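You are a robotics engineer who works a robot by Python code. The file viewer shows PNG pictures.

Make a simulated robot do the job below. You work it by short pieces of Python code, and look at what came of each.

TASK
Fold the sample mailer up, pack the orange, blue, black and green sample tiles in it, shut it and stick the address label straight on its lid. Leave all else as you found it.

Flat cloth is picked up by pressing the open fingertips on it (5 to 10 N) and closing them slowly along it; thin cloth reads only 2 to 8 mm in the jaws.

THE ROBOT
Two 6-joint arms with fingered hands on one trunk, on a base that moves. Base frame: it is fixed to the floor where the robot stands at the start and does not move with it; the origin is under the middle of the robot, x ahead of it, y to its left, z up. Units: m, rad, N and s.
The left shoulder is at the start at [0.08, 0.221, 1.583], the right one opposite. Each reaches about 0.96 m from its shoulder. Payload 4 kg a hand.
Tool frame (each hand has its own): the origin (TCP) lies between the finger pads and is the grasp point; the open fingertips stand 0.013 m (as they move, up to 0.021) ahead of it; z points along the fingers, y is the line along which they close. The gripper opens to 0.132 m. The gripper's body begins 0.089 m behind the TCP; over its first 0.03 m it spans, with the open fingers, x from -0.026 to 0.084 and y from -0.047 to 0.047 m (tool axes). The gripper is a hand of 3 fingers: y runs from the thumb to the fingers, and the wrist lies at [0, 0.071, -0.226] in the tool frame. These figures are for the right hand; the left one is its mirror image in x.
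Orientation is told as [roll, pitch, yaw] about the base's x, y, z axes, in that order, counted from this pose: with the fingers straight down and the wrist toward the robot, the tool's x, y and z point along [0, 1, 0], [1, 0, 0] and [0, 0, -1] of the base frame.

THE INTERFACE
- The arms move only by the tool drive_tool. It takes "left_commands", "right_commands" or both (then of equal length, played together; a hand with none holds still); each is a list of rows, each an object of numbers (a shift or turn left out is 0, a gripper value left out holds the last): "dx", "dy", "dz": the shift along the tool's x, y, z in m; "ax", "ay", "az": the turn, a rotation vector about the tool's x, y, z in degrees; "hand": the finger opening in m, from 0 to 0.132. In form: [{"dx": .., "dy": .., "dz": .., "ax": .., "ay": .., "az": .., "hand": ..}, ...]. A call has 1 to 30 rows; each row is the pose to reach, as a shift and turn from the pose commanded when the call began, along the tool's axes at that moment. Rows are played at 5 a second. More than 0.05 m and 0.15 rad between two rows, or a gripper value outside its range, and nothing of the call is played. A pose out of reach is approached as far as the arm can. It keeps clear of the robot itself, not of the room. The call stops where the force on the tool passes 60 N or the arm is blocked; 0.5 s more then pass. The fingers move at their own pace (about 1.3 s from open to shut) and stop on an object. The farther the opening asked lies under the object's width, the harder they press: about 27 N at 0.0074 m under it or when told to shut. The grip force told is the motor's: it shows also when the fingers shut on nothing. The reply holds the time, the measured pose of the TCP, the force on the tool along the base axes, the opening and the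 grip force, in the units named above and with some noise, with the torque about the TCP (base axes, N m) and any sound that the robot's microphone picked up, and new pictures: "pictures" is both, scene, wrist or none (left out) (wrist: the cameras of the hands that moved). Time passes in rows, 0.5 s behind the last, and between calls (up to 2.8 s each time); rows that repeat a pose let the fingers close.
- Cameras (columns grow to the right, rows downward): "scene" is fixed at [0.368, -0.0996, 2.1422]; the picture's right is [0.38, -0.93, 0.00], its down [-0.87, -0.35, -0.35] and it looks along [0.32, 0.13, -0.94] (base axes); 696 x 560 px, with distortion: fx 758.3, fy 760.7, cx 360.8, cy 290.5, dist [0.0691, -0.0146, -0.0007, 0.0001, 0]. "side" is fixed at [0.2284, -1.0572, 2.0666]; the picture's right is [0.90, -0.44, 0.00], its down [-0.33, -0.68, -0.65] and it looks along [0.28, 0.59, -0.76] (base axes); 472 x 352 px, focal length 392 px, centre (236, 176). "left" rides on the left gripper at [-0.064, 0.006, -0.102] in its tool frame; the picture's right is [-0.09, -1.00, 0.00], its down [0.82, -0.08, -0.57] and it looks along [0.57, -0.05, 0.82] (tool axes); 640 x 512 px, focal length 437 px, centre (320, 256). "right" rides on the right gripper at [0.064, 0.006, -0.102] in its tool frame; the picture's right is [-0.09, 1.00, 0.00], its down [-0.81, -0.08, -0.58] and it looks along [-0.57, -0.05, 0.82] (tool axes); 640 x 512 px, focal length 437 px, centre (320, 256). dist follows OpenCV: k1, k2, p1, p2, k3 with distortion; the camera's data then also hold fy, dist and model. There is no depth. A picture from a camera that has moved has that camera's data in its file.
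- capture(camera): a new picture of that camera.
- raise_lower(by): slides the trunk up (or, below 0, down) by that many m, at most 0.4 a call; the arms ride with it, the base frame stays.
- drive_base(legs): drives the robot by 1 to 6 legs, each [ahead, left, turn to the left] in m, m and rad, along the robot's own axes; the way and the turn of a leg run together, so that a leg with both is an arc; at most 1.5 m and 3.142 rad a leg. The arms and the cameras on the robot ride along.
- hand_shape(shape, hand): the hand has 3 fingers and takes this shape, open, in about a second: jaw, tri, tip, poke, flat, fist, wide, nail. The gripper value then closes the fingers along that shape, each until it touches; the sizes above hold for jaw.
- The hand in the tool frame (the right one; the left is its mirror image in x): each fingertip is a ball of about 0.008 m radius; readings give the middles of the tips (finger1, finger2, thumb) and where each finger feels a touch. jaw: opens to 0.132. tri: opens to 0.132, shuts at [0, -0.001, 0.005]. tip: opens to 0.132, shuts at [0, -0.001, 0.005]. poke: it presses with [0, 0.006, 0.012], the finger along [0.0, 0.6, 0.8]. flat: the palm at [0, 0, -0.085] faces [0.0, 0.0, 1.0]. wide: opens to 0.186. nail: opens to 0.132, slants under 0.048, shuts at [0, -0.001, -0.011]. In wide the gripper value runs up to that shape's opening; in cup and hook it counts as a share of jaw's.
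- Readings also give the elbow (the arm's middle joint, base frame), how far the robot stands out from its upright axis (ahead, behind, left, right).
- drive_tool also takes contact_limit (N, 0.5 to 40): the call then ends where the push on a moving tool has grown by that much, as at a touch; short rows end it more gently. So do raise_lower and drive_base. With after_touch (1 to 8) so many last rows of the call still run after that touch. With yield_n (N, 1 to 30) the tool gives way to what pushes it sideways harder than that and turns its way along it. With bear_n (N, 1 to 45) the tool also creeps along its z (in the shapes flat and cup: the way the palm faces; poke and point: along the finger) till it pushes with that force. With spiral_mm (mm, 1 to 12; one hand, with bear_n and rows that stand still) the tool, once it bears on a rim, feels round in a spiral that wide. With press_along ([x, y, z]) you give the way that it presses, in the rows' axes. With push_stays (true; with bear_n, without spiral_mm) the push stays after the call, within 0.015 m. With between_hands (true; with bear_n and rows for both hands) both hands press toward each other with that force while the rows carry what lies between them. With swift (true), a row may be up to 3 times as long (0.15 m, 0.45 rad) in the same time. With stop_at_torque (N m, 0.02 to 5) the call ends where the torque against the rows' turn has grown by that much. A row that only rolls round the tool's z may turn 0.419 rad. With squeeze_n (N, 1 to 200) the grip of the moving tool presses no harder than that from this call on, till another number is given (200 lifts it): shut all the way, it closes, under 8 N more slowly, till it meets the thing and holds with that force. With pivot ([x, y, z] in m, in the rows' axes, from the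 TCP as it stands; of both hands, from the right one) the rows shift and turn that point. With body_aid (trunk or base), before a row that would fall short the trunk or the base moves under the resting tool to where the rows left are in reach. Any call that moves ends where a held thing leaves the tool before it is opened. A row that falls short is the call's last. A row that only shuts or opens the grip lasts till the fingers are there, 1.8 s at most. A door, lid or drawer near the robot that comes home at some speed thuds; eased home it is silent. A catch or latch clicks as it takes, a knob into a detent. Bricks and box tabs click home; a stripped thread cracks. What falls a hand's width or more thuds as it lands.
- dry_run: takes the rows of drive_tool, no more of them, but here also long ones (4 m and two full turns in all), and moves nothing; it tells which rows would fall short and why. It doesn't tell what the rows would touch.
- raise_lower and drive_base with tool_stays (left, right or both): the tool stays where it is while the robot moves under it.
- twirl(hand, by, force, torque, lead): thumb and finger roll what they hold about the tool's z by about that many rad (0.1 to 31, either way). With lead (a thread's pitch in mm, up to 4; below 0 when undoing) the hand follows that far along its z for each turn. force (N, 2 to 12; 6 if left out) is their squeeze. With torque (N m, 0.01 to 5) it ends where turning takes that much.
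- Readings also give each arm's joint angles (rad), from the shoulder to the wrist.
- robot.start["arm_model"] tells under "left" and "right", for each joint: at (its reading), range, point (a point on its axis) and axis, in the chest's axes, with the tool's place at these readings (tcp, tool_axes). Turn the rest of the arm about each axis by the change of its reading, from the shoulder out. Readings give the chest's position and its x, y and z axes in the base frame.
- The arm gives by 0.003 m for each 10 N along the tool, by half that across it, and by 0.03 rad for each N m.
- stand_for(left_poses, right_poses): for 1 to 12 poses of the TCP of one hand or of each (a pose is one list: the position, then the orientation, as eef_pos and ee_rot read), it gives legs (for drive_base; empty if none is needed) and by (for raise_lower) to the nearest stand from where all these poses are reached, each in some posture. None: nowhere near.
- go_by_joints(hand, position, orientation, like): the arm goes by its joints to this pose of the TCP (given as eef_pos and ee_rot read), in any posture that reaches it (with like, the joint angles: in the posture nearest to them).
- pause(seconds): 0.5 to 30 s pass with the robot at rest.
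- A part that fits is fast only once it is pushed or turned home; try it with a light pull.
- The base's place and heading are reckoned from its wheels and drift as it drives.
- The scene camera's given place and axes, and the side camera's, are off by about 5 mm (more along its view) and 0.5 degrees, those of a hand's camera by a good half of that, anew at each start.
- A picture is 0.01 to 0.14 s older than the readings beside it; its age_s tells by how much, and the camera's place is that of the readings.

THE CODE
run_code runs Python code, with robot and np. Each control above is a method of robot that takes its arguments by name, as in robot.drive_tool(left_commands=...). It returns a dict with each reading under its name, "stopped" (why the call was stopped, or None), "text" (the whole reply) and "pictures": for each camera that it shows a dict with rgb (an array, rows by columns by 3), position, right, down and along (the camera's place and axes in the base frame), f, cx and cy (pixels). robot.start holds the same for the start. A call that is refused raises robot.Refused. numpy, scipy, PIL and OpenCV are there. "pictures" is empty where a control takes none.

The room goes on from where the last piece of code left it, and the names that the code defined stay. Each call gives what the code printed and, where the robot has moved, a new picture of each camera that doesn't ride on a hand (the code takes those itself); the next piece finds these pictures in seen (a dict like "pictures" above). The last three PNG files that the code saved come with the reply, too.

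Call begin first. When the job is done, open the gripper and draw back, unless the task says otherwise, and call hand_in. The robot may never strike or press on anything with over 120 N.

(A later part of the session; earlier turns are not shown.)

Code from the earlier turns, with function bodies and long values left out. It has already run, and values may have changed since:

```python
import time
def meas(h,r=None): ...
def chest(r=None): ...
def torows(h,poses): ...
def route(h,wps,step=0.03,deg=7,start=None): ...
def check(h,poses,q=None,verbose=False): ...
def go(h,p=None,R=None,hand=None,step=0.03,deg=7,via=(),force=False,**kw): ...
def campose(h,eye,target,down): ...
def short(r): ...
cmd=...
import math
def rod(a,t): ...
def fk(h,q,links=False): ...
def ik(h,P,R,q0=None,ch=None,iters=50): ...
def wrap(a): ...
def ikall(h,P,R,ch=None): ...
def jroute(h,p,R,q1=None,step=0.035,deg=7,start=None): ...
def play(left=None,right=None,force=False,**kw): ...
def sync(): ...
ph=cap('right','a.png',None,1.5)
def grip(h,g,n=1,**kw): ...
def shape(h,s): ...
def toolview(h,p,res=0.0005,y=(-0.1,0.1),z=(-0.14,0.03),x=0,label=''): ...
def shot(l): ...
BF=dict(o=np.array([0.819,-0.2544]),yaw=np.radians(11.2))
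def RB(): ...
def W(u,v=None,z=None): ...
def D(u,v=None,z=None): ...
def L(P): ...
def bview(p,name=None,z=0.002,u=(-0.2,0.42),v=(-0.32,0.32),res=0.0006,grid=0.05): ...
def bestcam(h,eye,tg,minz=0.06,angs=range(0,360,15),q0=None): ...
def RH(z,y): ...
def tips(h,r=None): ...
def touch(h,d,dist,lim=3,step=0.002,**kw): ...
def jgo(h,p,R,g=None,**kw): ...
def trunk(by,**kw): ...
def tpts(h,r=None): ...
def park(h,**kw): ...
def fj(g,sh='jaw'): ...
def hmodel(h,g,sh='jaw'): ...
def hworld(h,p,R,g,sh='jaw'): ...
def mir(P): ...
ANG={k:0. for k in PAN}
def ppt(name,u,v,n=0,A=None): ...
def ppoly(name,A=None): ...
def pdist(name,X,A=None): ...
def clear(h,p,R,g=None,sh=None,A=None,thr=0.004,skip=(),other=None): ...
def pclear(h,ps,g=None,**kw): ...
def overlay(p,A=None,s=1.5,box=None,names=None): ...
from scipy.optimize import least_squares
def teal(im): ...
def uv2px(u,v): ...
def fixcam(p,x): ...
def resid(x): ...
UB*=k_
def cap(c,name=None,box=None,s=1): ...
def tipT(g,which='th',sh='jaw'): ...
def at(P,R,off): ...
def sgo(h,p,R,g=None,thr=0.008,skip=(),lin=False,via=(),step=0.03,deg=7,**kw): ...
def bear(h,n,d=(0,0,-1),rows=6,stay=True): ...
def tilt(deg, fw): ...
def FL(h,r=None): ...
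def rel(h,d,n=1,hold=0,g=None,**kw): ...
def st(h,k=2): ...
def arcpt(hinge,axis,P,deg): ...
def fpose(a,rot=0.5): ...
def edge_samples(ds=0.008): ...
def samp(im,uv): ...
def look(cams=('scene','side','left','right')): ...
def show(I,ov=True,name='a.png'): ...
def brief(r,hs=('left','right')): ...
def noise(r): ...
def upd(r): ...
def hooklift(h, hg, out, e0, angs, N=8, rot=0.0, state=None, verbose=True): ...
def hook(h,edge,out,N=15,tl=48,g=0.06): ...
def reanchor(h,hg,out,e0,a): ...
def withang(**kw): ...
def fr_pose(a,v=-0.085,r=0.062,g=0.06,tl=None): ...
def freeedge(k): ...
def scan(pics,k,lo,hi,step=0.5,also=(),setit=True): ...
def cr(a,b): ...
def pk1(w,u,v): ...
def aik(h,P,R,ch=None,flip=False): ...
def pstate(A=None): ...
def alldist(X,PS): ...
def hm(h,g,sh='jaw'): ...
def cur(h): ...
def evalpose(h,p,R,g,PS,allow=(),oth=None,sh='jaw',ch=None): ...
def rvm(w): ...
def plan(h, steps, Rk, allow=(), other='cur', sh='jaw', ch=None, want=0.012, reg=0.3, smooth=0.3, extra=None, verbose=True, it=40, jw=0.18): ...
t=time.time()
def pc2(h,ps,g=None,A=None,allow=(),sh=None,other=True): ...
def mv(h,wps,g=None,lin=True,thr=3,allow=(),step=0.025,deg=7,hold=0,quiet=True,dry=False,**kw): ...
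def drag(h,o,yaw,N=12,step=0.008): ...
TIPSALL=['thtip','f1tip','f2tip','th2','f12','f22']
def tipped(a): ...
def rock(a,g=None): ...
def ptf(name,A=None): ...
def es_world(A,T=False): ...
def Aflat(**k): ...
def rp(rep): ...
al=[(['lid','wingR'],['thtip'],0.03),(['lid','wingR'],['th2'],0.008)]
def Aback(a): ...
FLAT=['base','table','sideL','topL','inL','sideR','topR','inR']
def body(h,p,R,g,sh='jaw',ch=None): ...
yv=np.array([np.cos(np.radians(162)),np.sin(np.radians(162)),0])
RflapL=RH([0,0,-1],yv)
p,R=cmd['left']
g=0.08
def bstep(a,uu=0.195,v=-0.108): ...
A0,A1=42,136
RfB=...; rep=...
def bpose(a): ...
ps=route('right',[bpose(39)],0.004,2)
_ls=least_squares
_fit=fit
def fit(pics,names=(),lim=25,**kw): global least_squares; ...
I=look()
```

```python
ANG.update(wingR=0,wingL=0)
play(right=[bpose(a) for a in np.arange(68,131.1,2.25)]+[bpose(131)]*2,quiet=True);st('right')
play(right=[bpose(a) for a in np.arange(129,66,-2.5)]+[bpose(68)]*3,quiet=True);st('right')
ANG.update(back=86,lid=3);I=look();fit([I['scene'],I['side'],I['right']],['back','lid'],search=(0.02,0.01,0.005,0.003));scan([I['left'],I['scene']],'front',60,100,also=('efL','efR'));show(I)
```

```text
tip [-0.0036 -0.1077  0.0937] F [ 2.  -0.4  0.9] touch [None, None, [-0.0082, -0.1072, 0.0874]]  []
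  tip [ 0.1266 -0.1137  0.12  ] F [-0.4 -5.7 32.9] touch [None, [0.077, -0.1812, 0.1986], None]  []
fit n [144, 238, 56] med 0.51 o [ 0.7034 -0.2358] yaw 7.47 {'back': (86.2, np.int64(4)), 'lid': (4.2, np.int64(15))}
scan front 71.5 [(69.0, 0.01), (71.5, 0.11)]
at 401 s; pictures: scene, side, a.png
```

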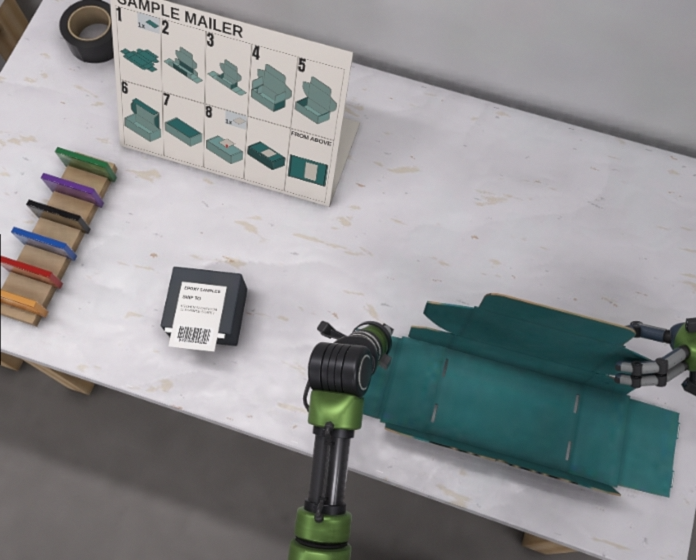

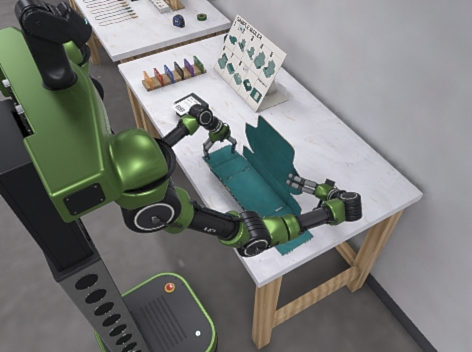

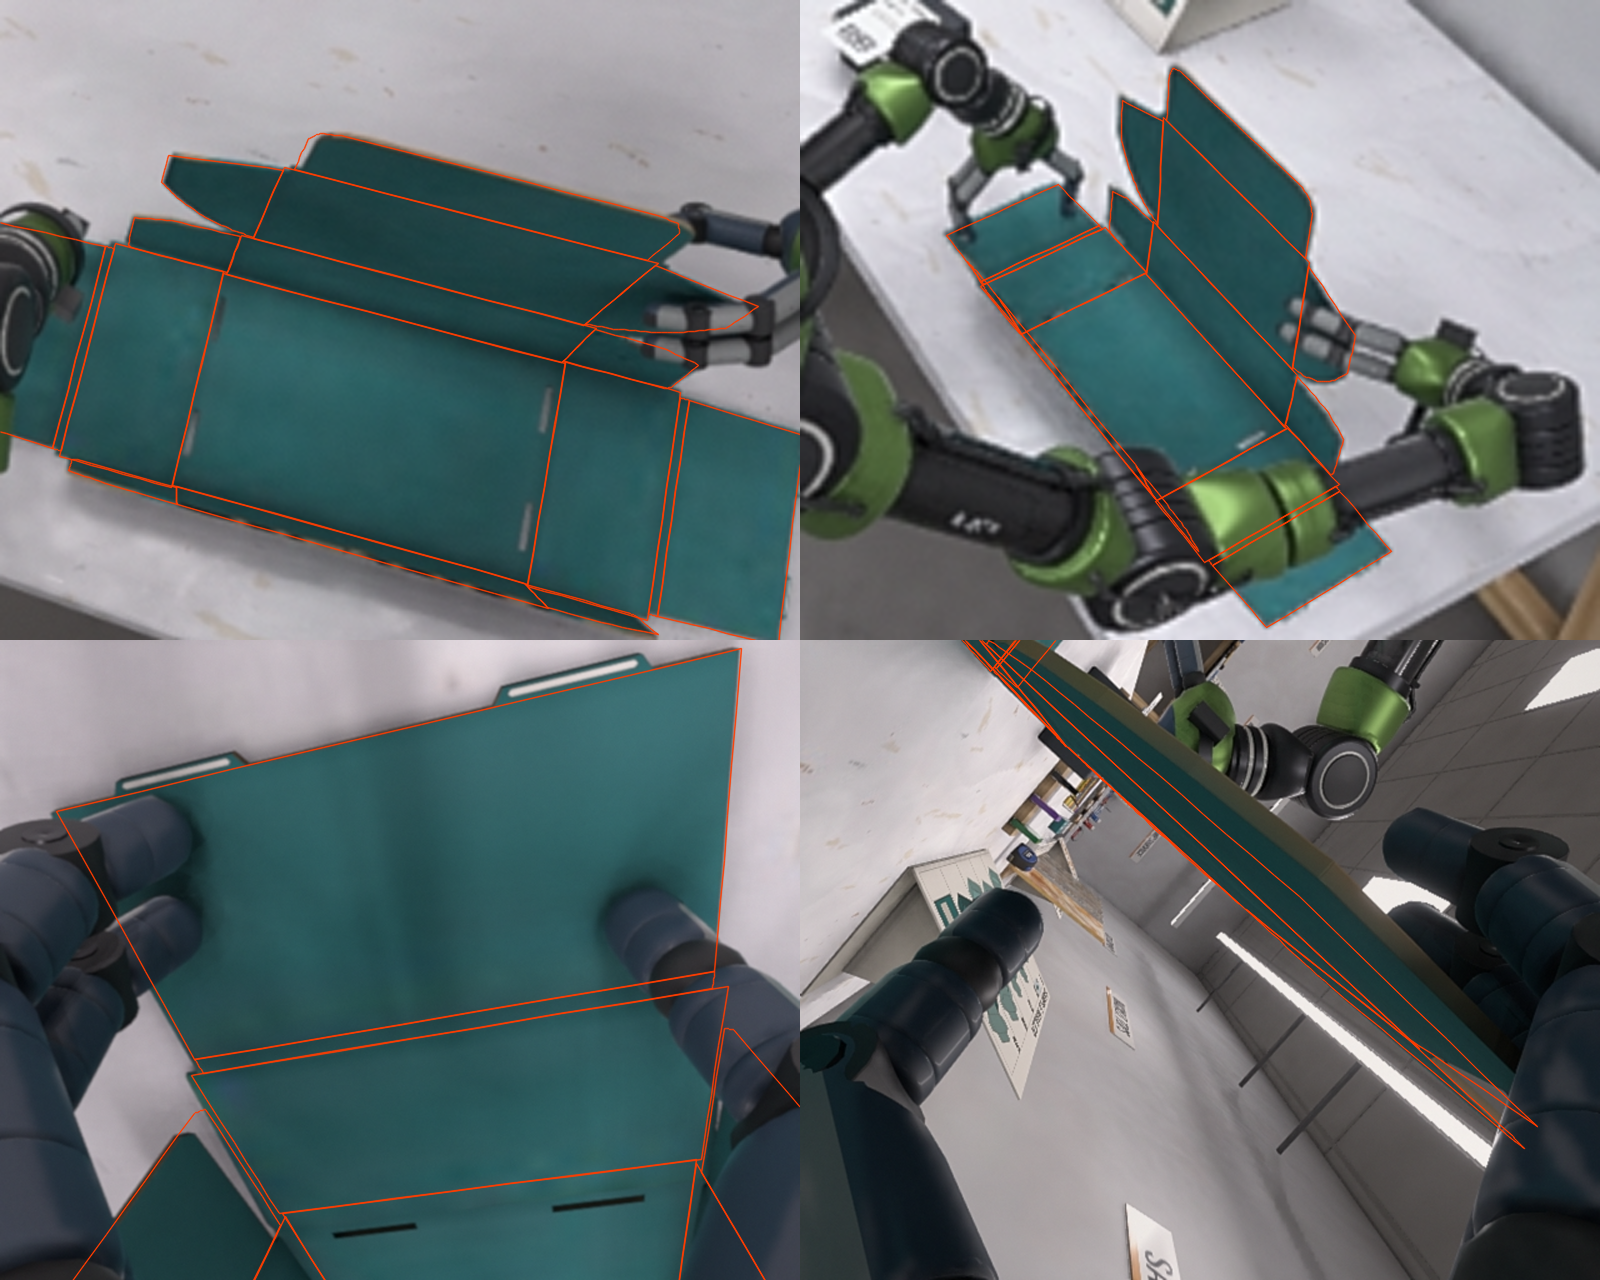

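```python
print(L(cmd['right'][0]),L(meas('right')[0]))
rel('right',[-0.004,-0.012,0.018],3,2);st('right')
rel('right',[-0.012,-0.03,0.0],3,2);st('right')
rel('right',[-0.02,-0.05,0.0],3,2);st('right')
I=look();fit([I['scene'],I['side']],['back','lid','wingR','wingL'],search=(0.02,0.01,0.005,0.003));show(I,False)
```

```text
[ 0.0913 -0.1193  0.1417] [ 0.0916 -0.1237  0.1529]
  tip [ 0.1194 -0.117   0.1263] F [-0.3 -0.   1.2] touch [None, None, None]  []
  tip [ 0.109  -0.1477  0.1275] F [0.3 0.1 0.1] touch [None, None, None]  []
  tip [ 0.09   -0.1981  0.127 ] F [-0.4 -0.9  0.3] touch [None, None, None]  []
fit n [156, 256] med 0.5 o [ 0.7023 -0.2346] yaw 7.86 {'back': (86.9, np.int64(0)), 'lid': (3.1, np.int64(5)), 'wingR': (3.1, np.int64(33)), 'wingL': (-0.4, np.int64(33))}
at 405 s; pictures: scene, side, a.png
```

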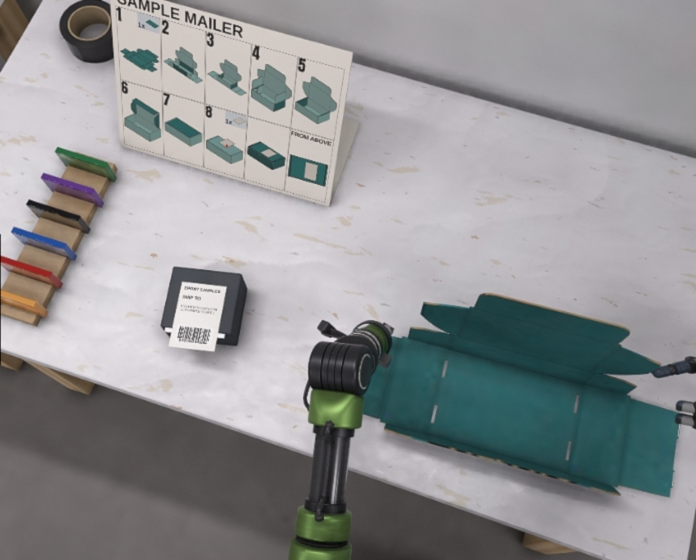

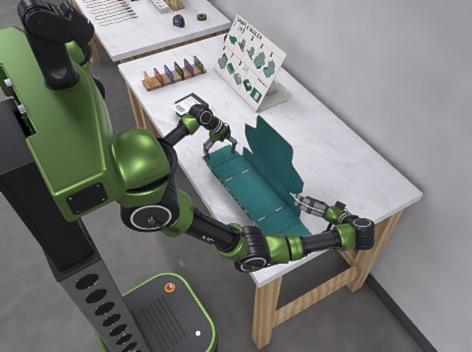

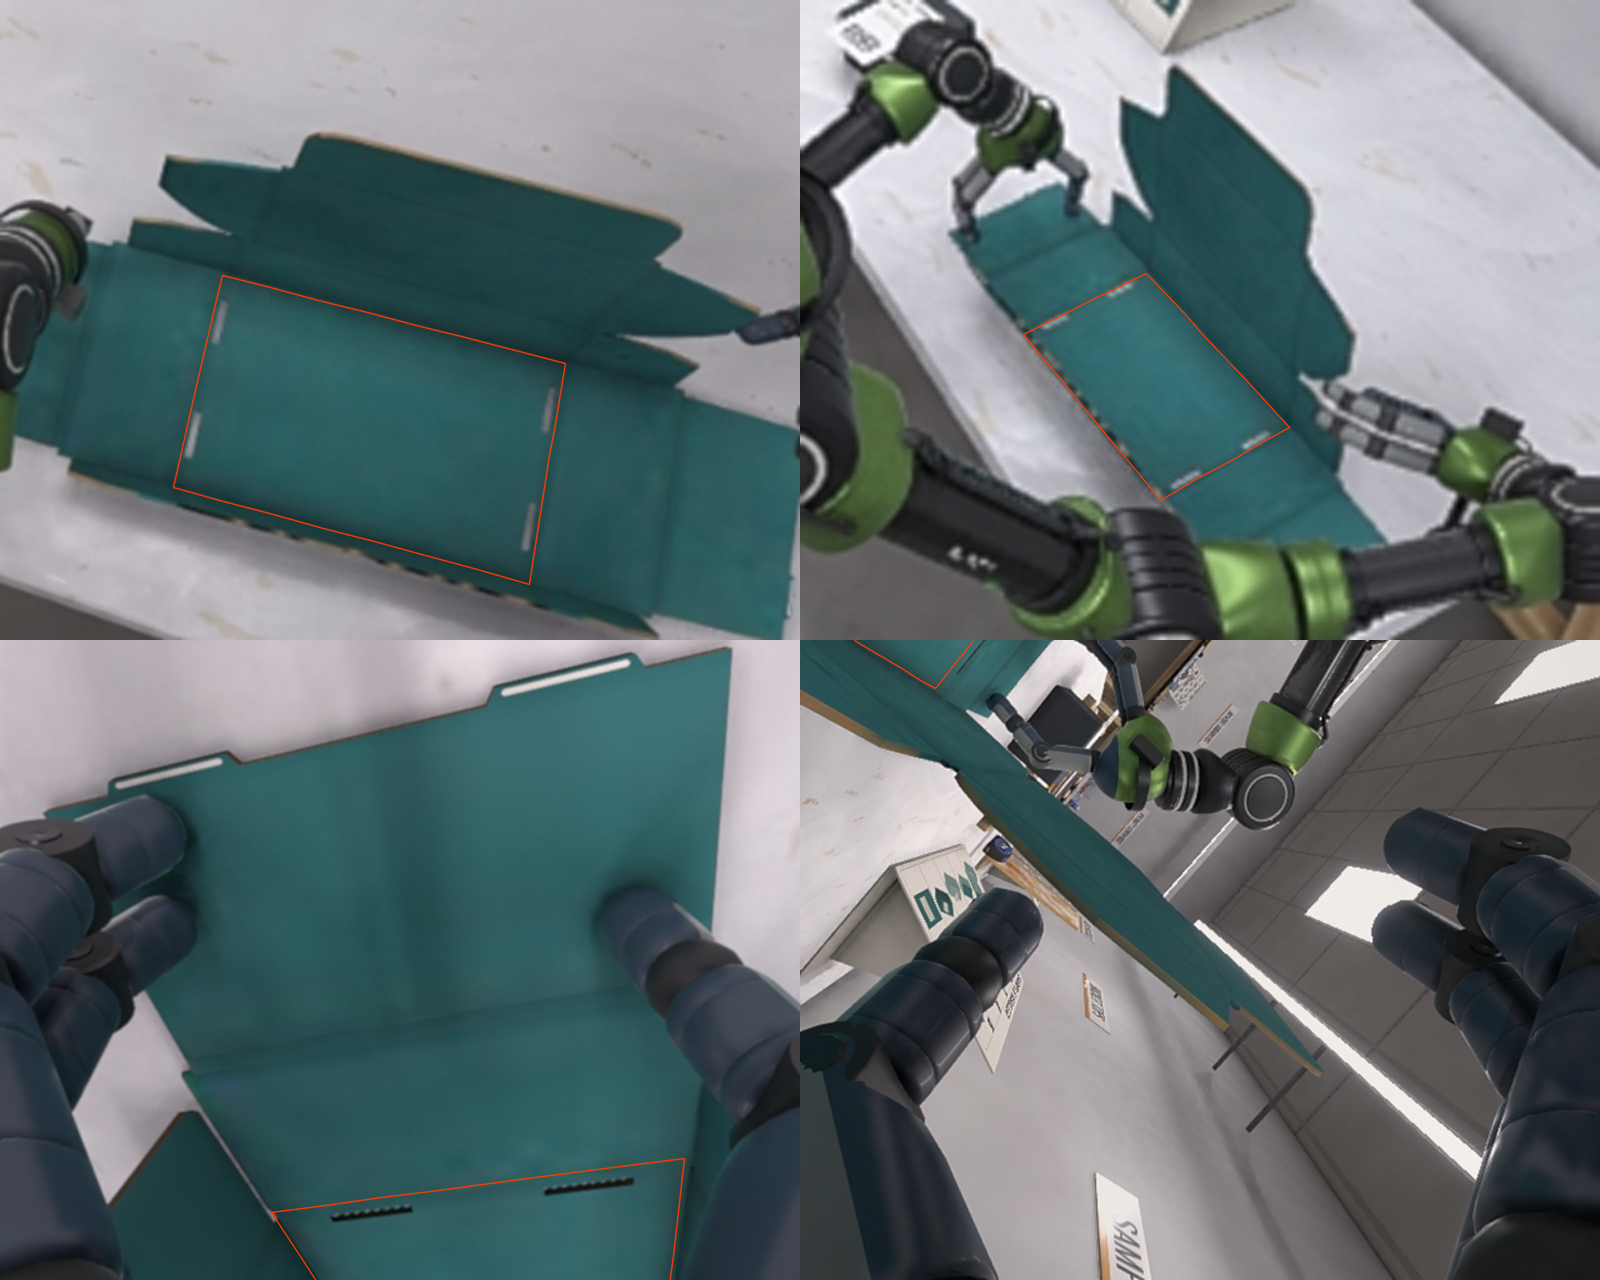

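```python
ANG.update(wingR=1,wingL=0)
def smoothsteps(steps,n):
    out=[]
    for i in range(len(steps)-1):
        for t in np.arange(n)/n: out.append(((i+t)/(len(steps)-1),steps[i][0]*(1-t)+steps[i+1][0]*t))
    return out+[(1,steps[-1][0])]
def fstep(a,g=0.06,v=0.035,r=0.06,aw=None): return (ppt('front',-UB-r,v,-0.009,withang(front=a)),tipT(g),g,withang(front=aw or max(a,72)))
alF=[(['front'],['thtip'],0.03),(['front'],['th2'],0.008)]
steps=[fstep(a) for a in(55,70,85,100,115,135)]+[fstep(a,aw=92) for a in(80,65)]
RfF,c,rep=plan('right',steps,[tilt(60,(1,0.2))],alF);rp(rep);RF=RfF(0)
p,R=cmd['right']
pre=at(fstep(55)[0]+[-0.03,0,0.06],RF,tipT(0.06))
wps=[(p+D(-0.05,-0.04,0.03),R),(W(-0.12,-0.22,0.18),RH([0.8,0.5,-0.35],[0.2,0.2,1])),(pre,RF)]
mv('right',wps,lin=False,g=0.06,dry=True)
```

```text
cost 0.00 worst ((np.float64(11.7), 'front', 'th2'), 5) joint (np.float64(0.21), 5, 2)
   z [ 0.78  0.12 -0.61] y [0.6  0.1  0.79]
[(28.6, 'front', 'th2', 0.24, 5), (13.5, 'front', 'th2', 0.22, 5), (12.0, 'front', 'th2', 0.21, 5), (12.3, 'front', 'th2', 0.21, 5), (12.3, 'front', 'th2', 0.22, 5), (11.7, 'front', 'th2', 0.26, 5), (24.4, 'front', 'th2', 0.21, 5), (25.4, 'front', 'f1tip', 0.23, 5)]
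(14.2, 'front', 'thtip', 24) (0, (0.05, 27, array([-0.89, -0.08,  0.  ,  2.2 , -0.16, -1.96,  0.68])), array([-0.89, -0.08,  0.  ,  2.2 , -0.16, -1.96,  0.68]))
at 405 s; pictures: none, as the robot has not moved
```

```python
mv('right',wps,lin=False,g=0.06)
def fpose(a): return (at(fstep(a)[0],RF,tipT(0.06)),RF)
mv('right',[(fpose(55)[0]+D(-0.01,0,0),RF),fpose(60)],step=0.012)
play(right=[fpose(a) for a in np.arange(63,132.1,3)]+[fpose(132)]*3,quiet=True);st('right')
play(right=[fpose(a) for a in np.arange(129,68,-4)]+[fpose(69)]*2,quiet=True);st('right')
I=look();fit([I['scene'],I['side']],[]);scan([I['right'],I['scene'],I['left']],'front',78,105,also=('efL','efR'));show(I)
```

```text
right L [-0.1082 -0.2118  0.1672] F [ 0.1  1.1 -0.6] gap 0.0605 g 0.0 q [ 0.47 -0.41  2.4   0.46 -1.68 -1.05]
   | right hand out of reach, approached as far as the arm can: row 18 (row 18: the arm would meet the robot's body; short by 0.019 m and 0.14 rad)
  right L [-0.1081 -0.2105  0.1675] F [-0.6  0.1  1. ] gap 0.0605 g 0.1 q [ 0.46 -0.41  2.4   0.45 -1.67 -1.05]
   | right hand out of reach, approached as far as the arm can: row 1 (row 1: the arm would meet the robot's body; short by 0.01 m and 0.017 rad)
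Traceback (most recent call last):
  File "code61", line 5, in <module>
    play(right=[fpose(a) for a in np.arange(63,132.1,3)]+[fpose(132)]*3,quiet=True);st('right')
    ~~~~^^^^^^^^^^^^^^^^^^^^^^^^^^^^^^^^^^^^^^^^^^^^^^^^^^^^^^^^^^^^^^^^^^^^^^^^^^^
  File "code11", line 62, in play
    return _play(left=left,right=right,**kw)
  File "code7", line 9, in play
    r=upd(robot.drive_tool(**{h+'_commands':torows(h,v[i:i+30]) for h,v in d.items()},**kw))
          ~~~~~~~~~~~~~~~~^^^^^^^^^^^^^^^^^^^^^^^^^^^^^^^^^^^^^^^^^^^^^^^^^^^^^^^^^^^^^^^^^
Refused: row 1 steps farther than a row can; nothing moved
at 410 s; pictures: scene, side
```

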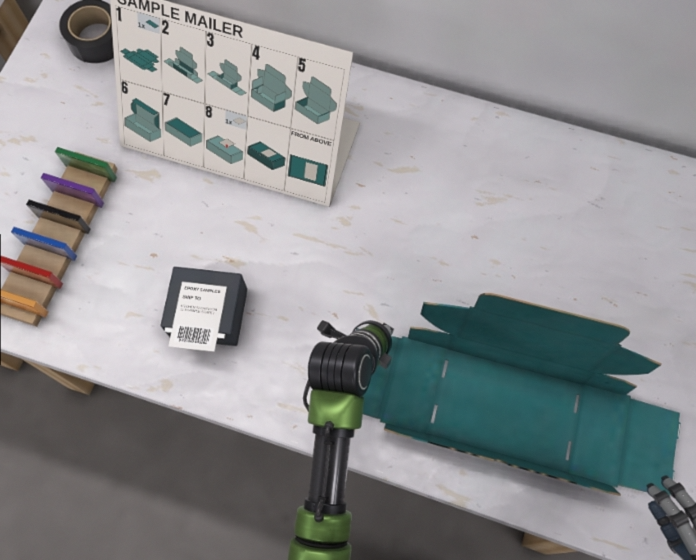

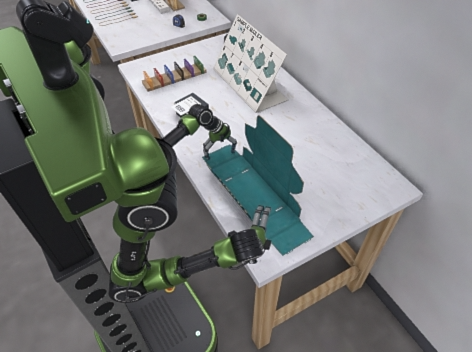

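```python
_aik2=aik
def aik(h,P,R,ch=None,flip=False):
    q,mg,el=_aik2(h,P,R,ch,flip);c,Rc=ch or chest();e=Rc.T@(el-c)
    mg[2]=(math.hypot(max(0,e[0]-0.0),max(0,abs(e[1])-0.1))-0.078)*6;return q,mg,el
print(aik('right',*meas('right'))[1])
ps=route('right',[(cmd['right'][0]+D(-0.05,0,0),cmd['right'][1])]);d=robot.dry_run(right_commands=torows('right',ps));print({k:v for k,v in d.items() if k!='text'})
ps=route('right',[(cmd['right'][0]+D(0.05,0,0),cmd['right'][1])]);d=robot.dry_run(right_commands=torows('right',ps));print({k:v for k,v in d.items() if k!='text'})
rel('left',[0,0,0.02],2)
r=upd(robot.drive_base(legs=[[-0.07,0,0]],tool_stays='both'));sync();brief(r);print(r['robot x, y, heading'])
I=look();fit([I['scene'],I['side']],[]);fit([I['left'],I['right']],[]);show(I)
```

```text
[ 1.412   0.7534 -0.0423  0.1786  2.4095  0.3341  1.9586]
{'stopped': None, 'right hand would fall short': "row 1, 2 (row 1: the arm would meet the robot's body; short by 0.025 m and 0.0 rad; no clear posture reaches the last pose from here; it does with the base 0.071 m ahead and 0.071 to the left; it does with the tool turned by [-0.105, 0.175, 0.157] rad about the base axes; with body_aid the robot looks for a place from which the rows are in reach)", 'right fingertips at the last pose, as now bent (base frame)': [[0.575, -0.441, 1.061], [0.593, -0.457, 1.063], [0.57, -0.473, 0.989]], 'pictures': {}}
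{'stopped': None, 'every row is in reach': '', 'right fingertips at the last pose, as now bent (base frame)': [[0.674, -0.428, 1.06], [0.692, -0.444, 1.062], [0.669, -0.459, 0.988]], 'pictures': {}}
  left L [0.0006 0.2486 0.0176] F [-0.2 -0.2 -0.1] gap 0.0895 g 0.0 q [ 0.11  0.25  1.54  0.31 -1.16  2.66]
  right L [-0.1072 -0.2085  0.1658] F [ 0.1 -0.3  0.1] gap 0.0605 g 0.0 q [ 0.35 -0.22  2.26  0.42 -1.67 -0.94]
[0.1002, -0.3362, 0.162]
fit n [155, 270] med 0.51 o [ 0.7022 -0.2348] yaw 7.75 {}
fit n [33, 38] med 0.36 o [ 0.7038 -0.2347] yaw 7.75 {}
at 414 s; pictures: scene, side, a.png
```

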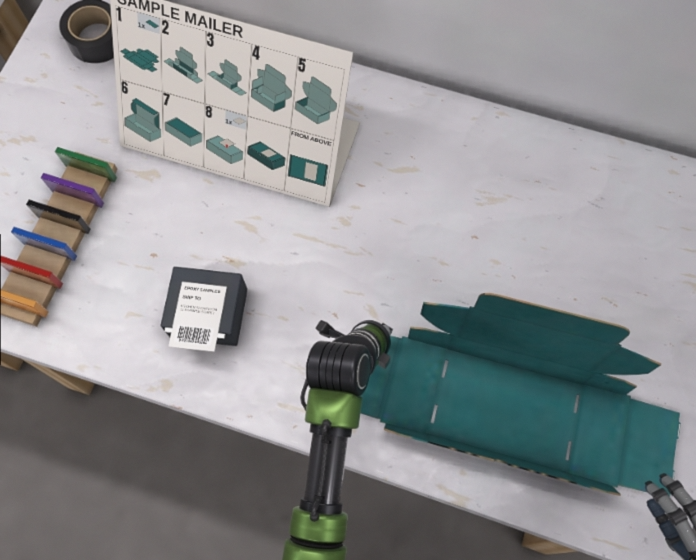

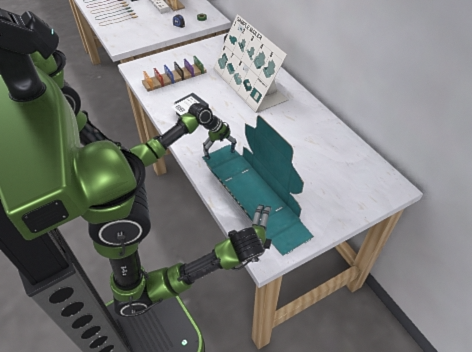

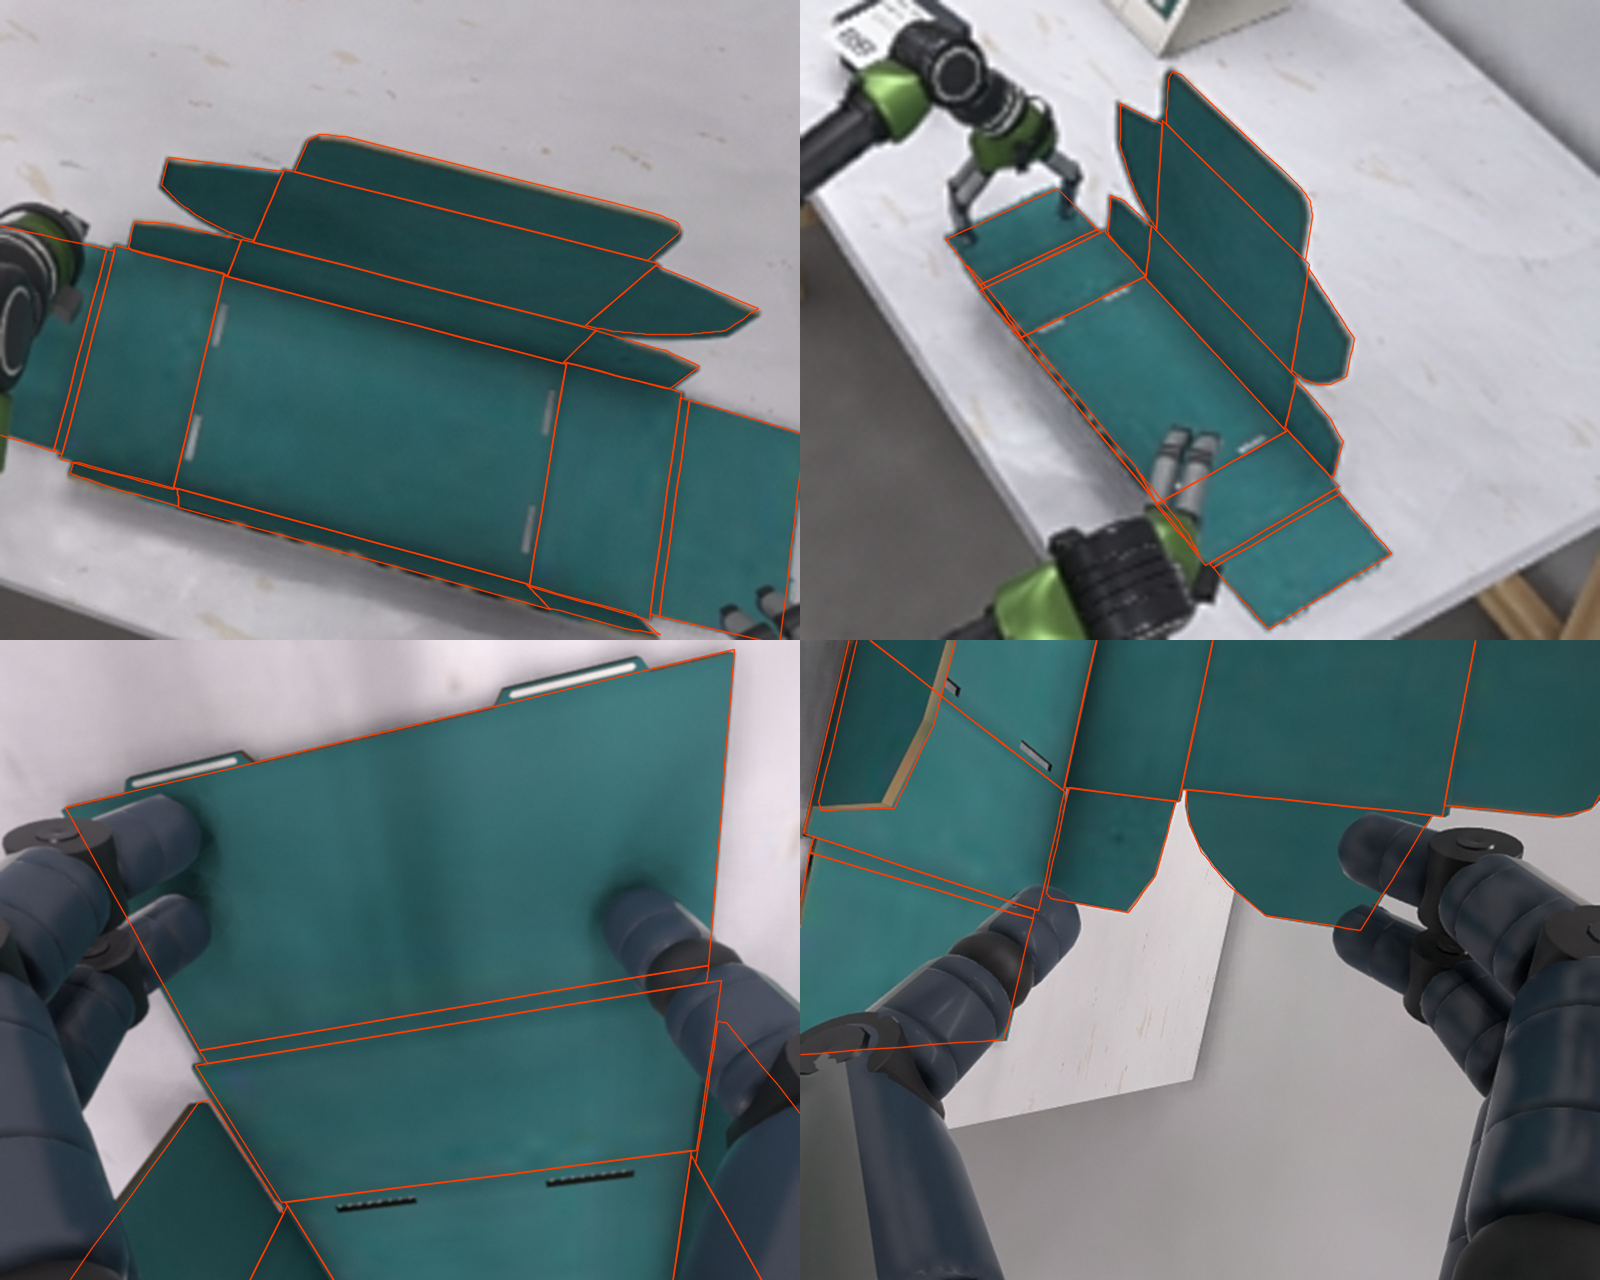

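```python
_play2=play
def play(left=None,right=None,force=False,soft=False,**kw):
    if not force:
        arg={}
        n=max(len(v) for v in(left,right) if v);ix=np.unique(np.linspace(0,n-1,min(n,30)).round().astype(int))
        for h,v in(('left',left),('right',right)):
            if v: arg[h+'_commands']=torows(h,[v[min(i,len(v)-1)] for i in ix])
        d=robot.dry_run(**arg)
        if 'every row is in reach' not in d: raise Exception('dry: '+d['text'][:400])
    r=_play2(left=left,right=right,force=force,**kw)
    if r['bad'] and not soft and 'contact_limit' not in kw: raise Exception('move ended early')
    return r
def settle(*hs):
    upd(robot.pause(seconds=0.5))
    for h in hs: cmd[h]=meas(h)
def unbear(h,dz=0.03):
    rel(h,[0,0,dz],3);settle(h)
def press(h,N=30,dist=0.03):
    touch(h,[0,0,-1],dist,lim=3,quiet=True);return bear(h,N)
def guarded(h,wps,lim=5,**kw):
    r=mv(h,wps,contact_limit=lim,**kw)
    if r['bad']: raise Exception('touched')
    return r
press('left',32,0.012)
RfF,c,rep=plan('right',steps,[tilt(55,(1,0.2))],alF);RF=RfF(0)
pre=at(fstep(55)[0]+[-0.03,0,0.06],RF,tipT(0.06))
mv('right',[(pre,RF)],lin=False,g=0.06);settle('right')
mv('right',[(fpose(55)[0]+D(-0.01,0,0),RF),fpose(60)],step=0.012)
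play(right=[fpose(a) for a in np.arange(63,132.1,3)]+[fpose(132)]*3,quiet=True);st('right')
play(right=[fpose(a) for a in np.arange(129,68,-4)]+[fpose(69)]*2,quiet=True);st('right')
I=look();fit([I['scene'],I['side']],[]);scan([I['right'],I['scene'],I['left']],'front',78,105,also=('efL','efR'));show(I)
```

```text
left L [-0.0019  0.2468  0.0166] F [ 0.6 -0.1  0.9] gap 0.0901 g 0.0 q [ 0.11  0.25  1.54  0.31 -1.16  2.66]
   | stopped in row 4 (left hand): the force on the tool changed by as much as was asked; the c
  left L [-0.0005  0.2463  0.017 ] F [-1.9 -0.4 24.2] gap 0.0913 g 0.1 q [ 0.11  0.26  1.52  0.3  -1.15  2.66]
cost 0.00 worst ((np.float64(11.7), 'front', 'th2'), 5) joint (np.float64(0.21), 5, 2)
   z [ 0.76  0.12 -0.63] y [0.63 0.11 0.77]
  tip [-0.043   0.0351  0.0536] F [-4.7 -0.8  1.8] touch [None, None, [-0.0363, 0.031, 0.0445]]  []
  tip [-0.106   0.0345  0.0541] F [-0.2  0.2 -0.1] touch [None, None, None]  []
fit n [135, 241] med 0.5 o [ 0.7082 -0.2339] yaw 8.57 {}
scan front 89.0 [(87.5, 0.11), (81.0, 0.03), (88.5, 0.02)]
at 433 s; pictures: scene, side, a.png
```

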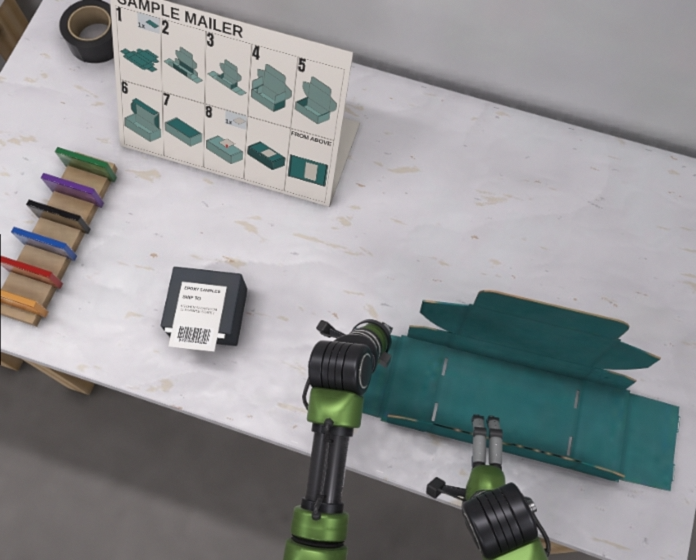

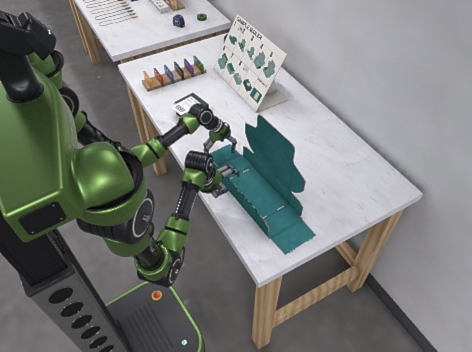

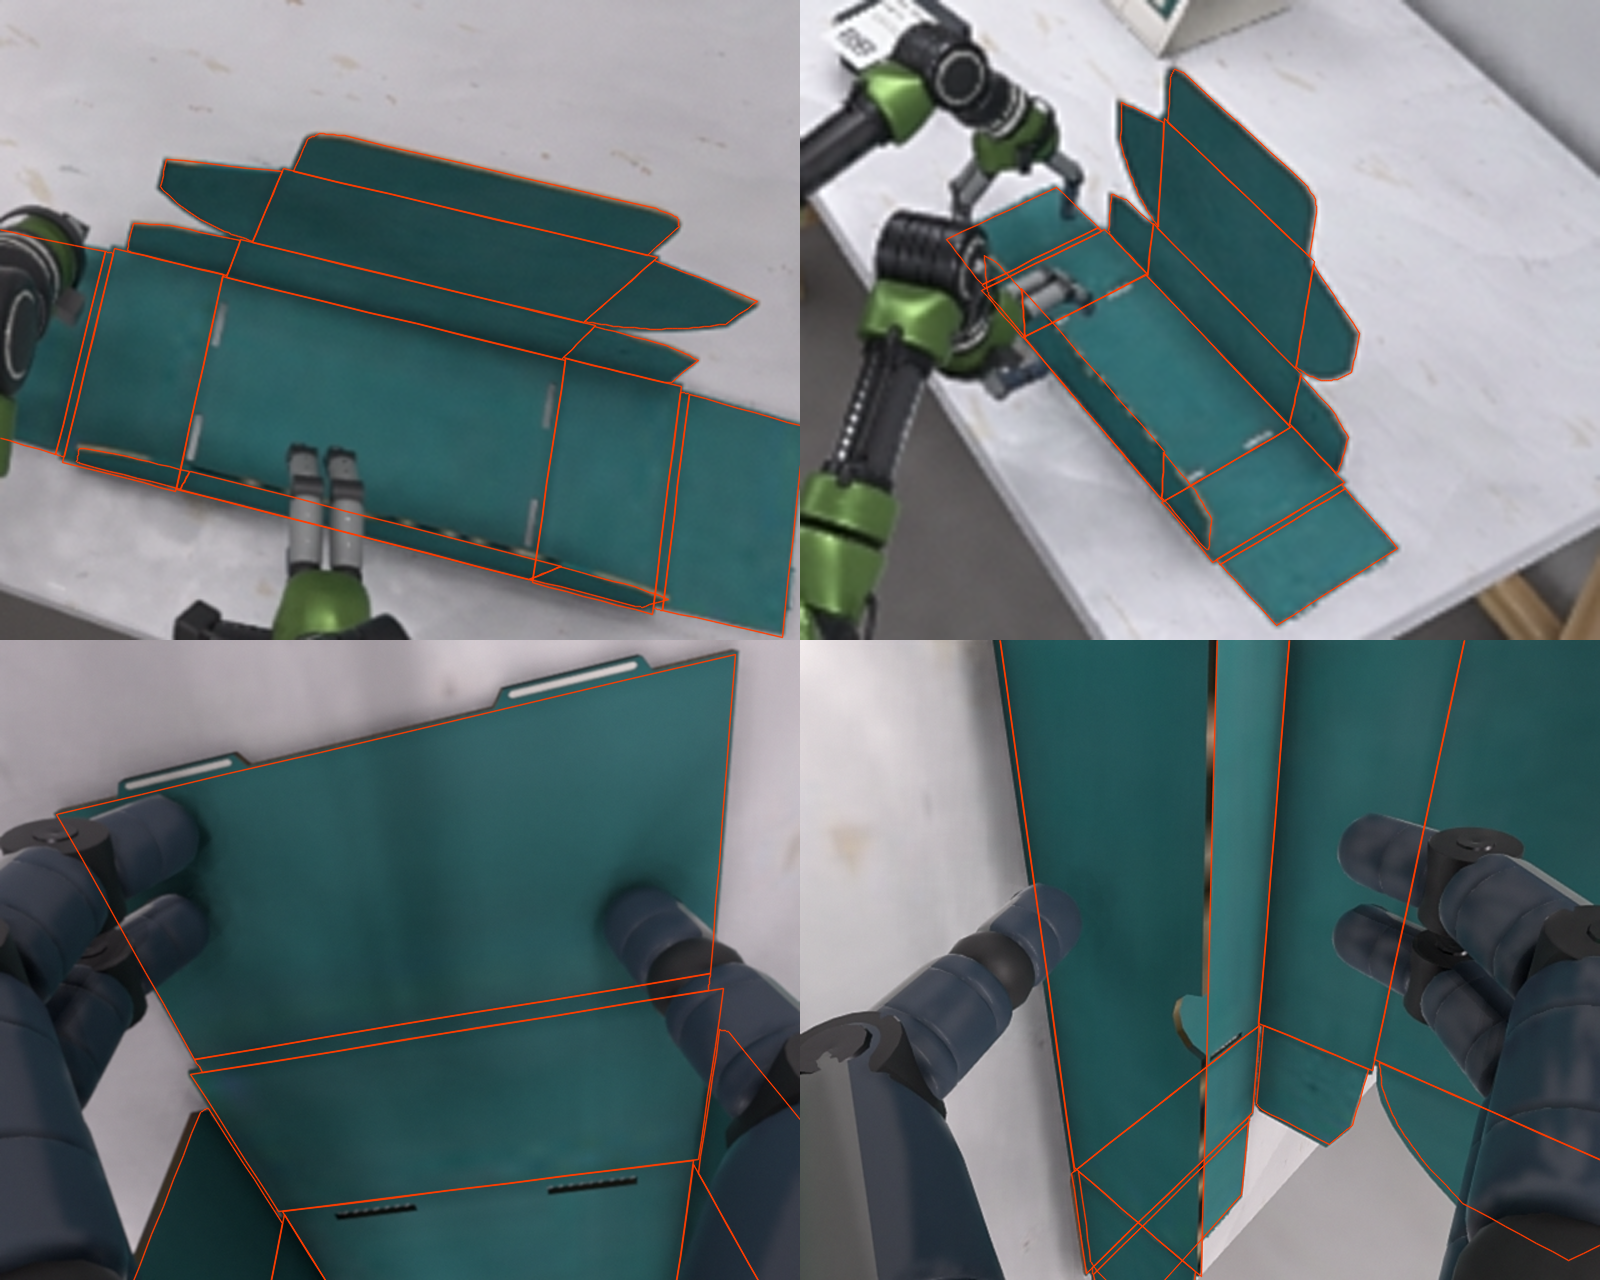

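```python
ANG['front']=88.5
def yang(a): return np.array([np.cos(np.radians(a)),np.sin(np.radians(a)),0])
p,R=cmd['right']
mv('right',[(p+D(-0.02,-0.02,0.07),tilt(60,(1,0.2))),(W(-0.09,-0.24,0.17),tilt(55,(0.7,0.7)))])
unbear('left')
Rh=RH([0,0,-1],yang(115));ph=W(-0.012,0.04,0.0155)
print(evalpose('left',ph,Rh,0.08,pstate(),[(FLAT,TIPSALL,0.03)])[1])
p,R=cmd['left']
mv('left',[(W(-0.01,0.245,0.115),R),(W(-0.02,0.15,0.115),RH([0,0,-1],yang(125))),(ph+[0,0,0.1],Rh),(ph+[0,0,0.02],Rh)],g=0.08)
press('left',25)
def esteps(k,g,which,angs,r=0.054,zf=0.042,state=None):
    s=1 if k[-1]=='L' else -1;su=1 if k[1]=='b' else -1
    out=[]
    for i,a in enumerate(angs):
        out.append((ppt(k,su*(UB+zf),s*(0.1167+r),-0.009,withang(**{k:a})),tipT(g,which)+([0,0,0] if which=='th' else [0,0,0]),g,withang(**{k:max(a,ANG[k]) if state is None else state[i]})))
    return out
def multi(h,mk,allow,guesses,gs=(0.132,0.09,0.06),top=3,**kw):
    res=[]
    for g in gs:
        for gu in guesses:
            Rf,c,rep=plan(h,mk(g),gu,allow,verbose=False,it=15,**kw);res.append((c,g,Rf,rep))
    res.sort(key=lambda t:t[0])
    for c,g,Rf,rep in res[:top]:
        print('cost %.2f g %.3f'%(c,g),'worst',min((float(x[0][0]),)+x[0][1:]+(i,) for i,x in enumerate(rep)),'joint',min((float(x[1]),x[2]) for x in rep),[((Rf(t)[:,2]@RB()).round(2),(Rf(t)[:,1]@RB()).round(2)) for t in(0,1)])
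    return res
t=time.time()
def tl(deg,a): return tilt(deg,yang(a)[:2])
RES={}
for k in('efR','ebR'):
    alE=[([k],['thtip'],0.03),([k],['th2'],0.016),([k],['th1'],0.008)]
    RES[k]=multi('right',lambda g:esteps(k,g,'th',np.linspace(-12,138,9)),alE,[[tl(25,-90)]*2,[tl(40,90)]*2,[tl(45,30),tl(35,110)],[tl(30,170),tl(35,100)],[tl(25,-130)]*2],gs=(0.132,0.08))
print(time.time()-t)
```

```text
Traceback (most recent call last):
  File "code64", line 5, in <module>
    mv('right',[(p+D(-0.02,-0.02,0.07),tilt(60,(1,0.2))),(W(-0.09,-0.24,0.17),tilt(55,(0.7,0.7)))])
    ~~^^^^^^^^^^^^^^^^^^^^^^^^^^^^^^^^^^^^^^^^^^^^^^^^^^^^^^^^^^^^^^^^^^^^^^^^^^^^^^^^^^^^^^^^^^^^^
  File "code41", line 21, in mv
    return play(**{h:ps},quiet=quiet,**kw)
  File "code63", line 10, in play
    if 'every row is in reach' not in d: raise Exception('dry: '+d['text'][:400])
                                         ^^^^^^^^^^^^^^^^^^^^^^^^^^^^^^^^^^^^^^^^
Exception: dry: right hand would fall short: row 15 (row 15: joint 5 at its end (1 is at the shoulder); short by 0.025 m and 0.052 rad; the last pose is in reach with the trunk moved by 0.05 m; with body_aid the robot looks for a place from which the rows are in reach)
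right fingertips at the last pose, as now bent (base frame): [[0.662, -0.457, 1.06], [0.682, -0.471, 1.06], [0.645, -0.5, 0.998]]
at 433 s; pictures: scene, side
```

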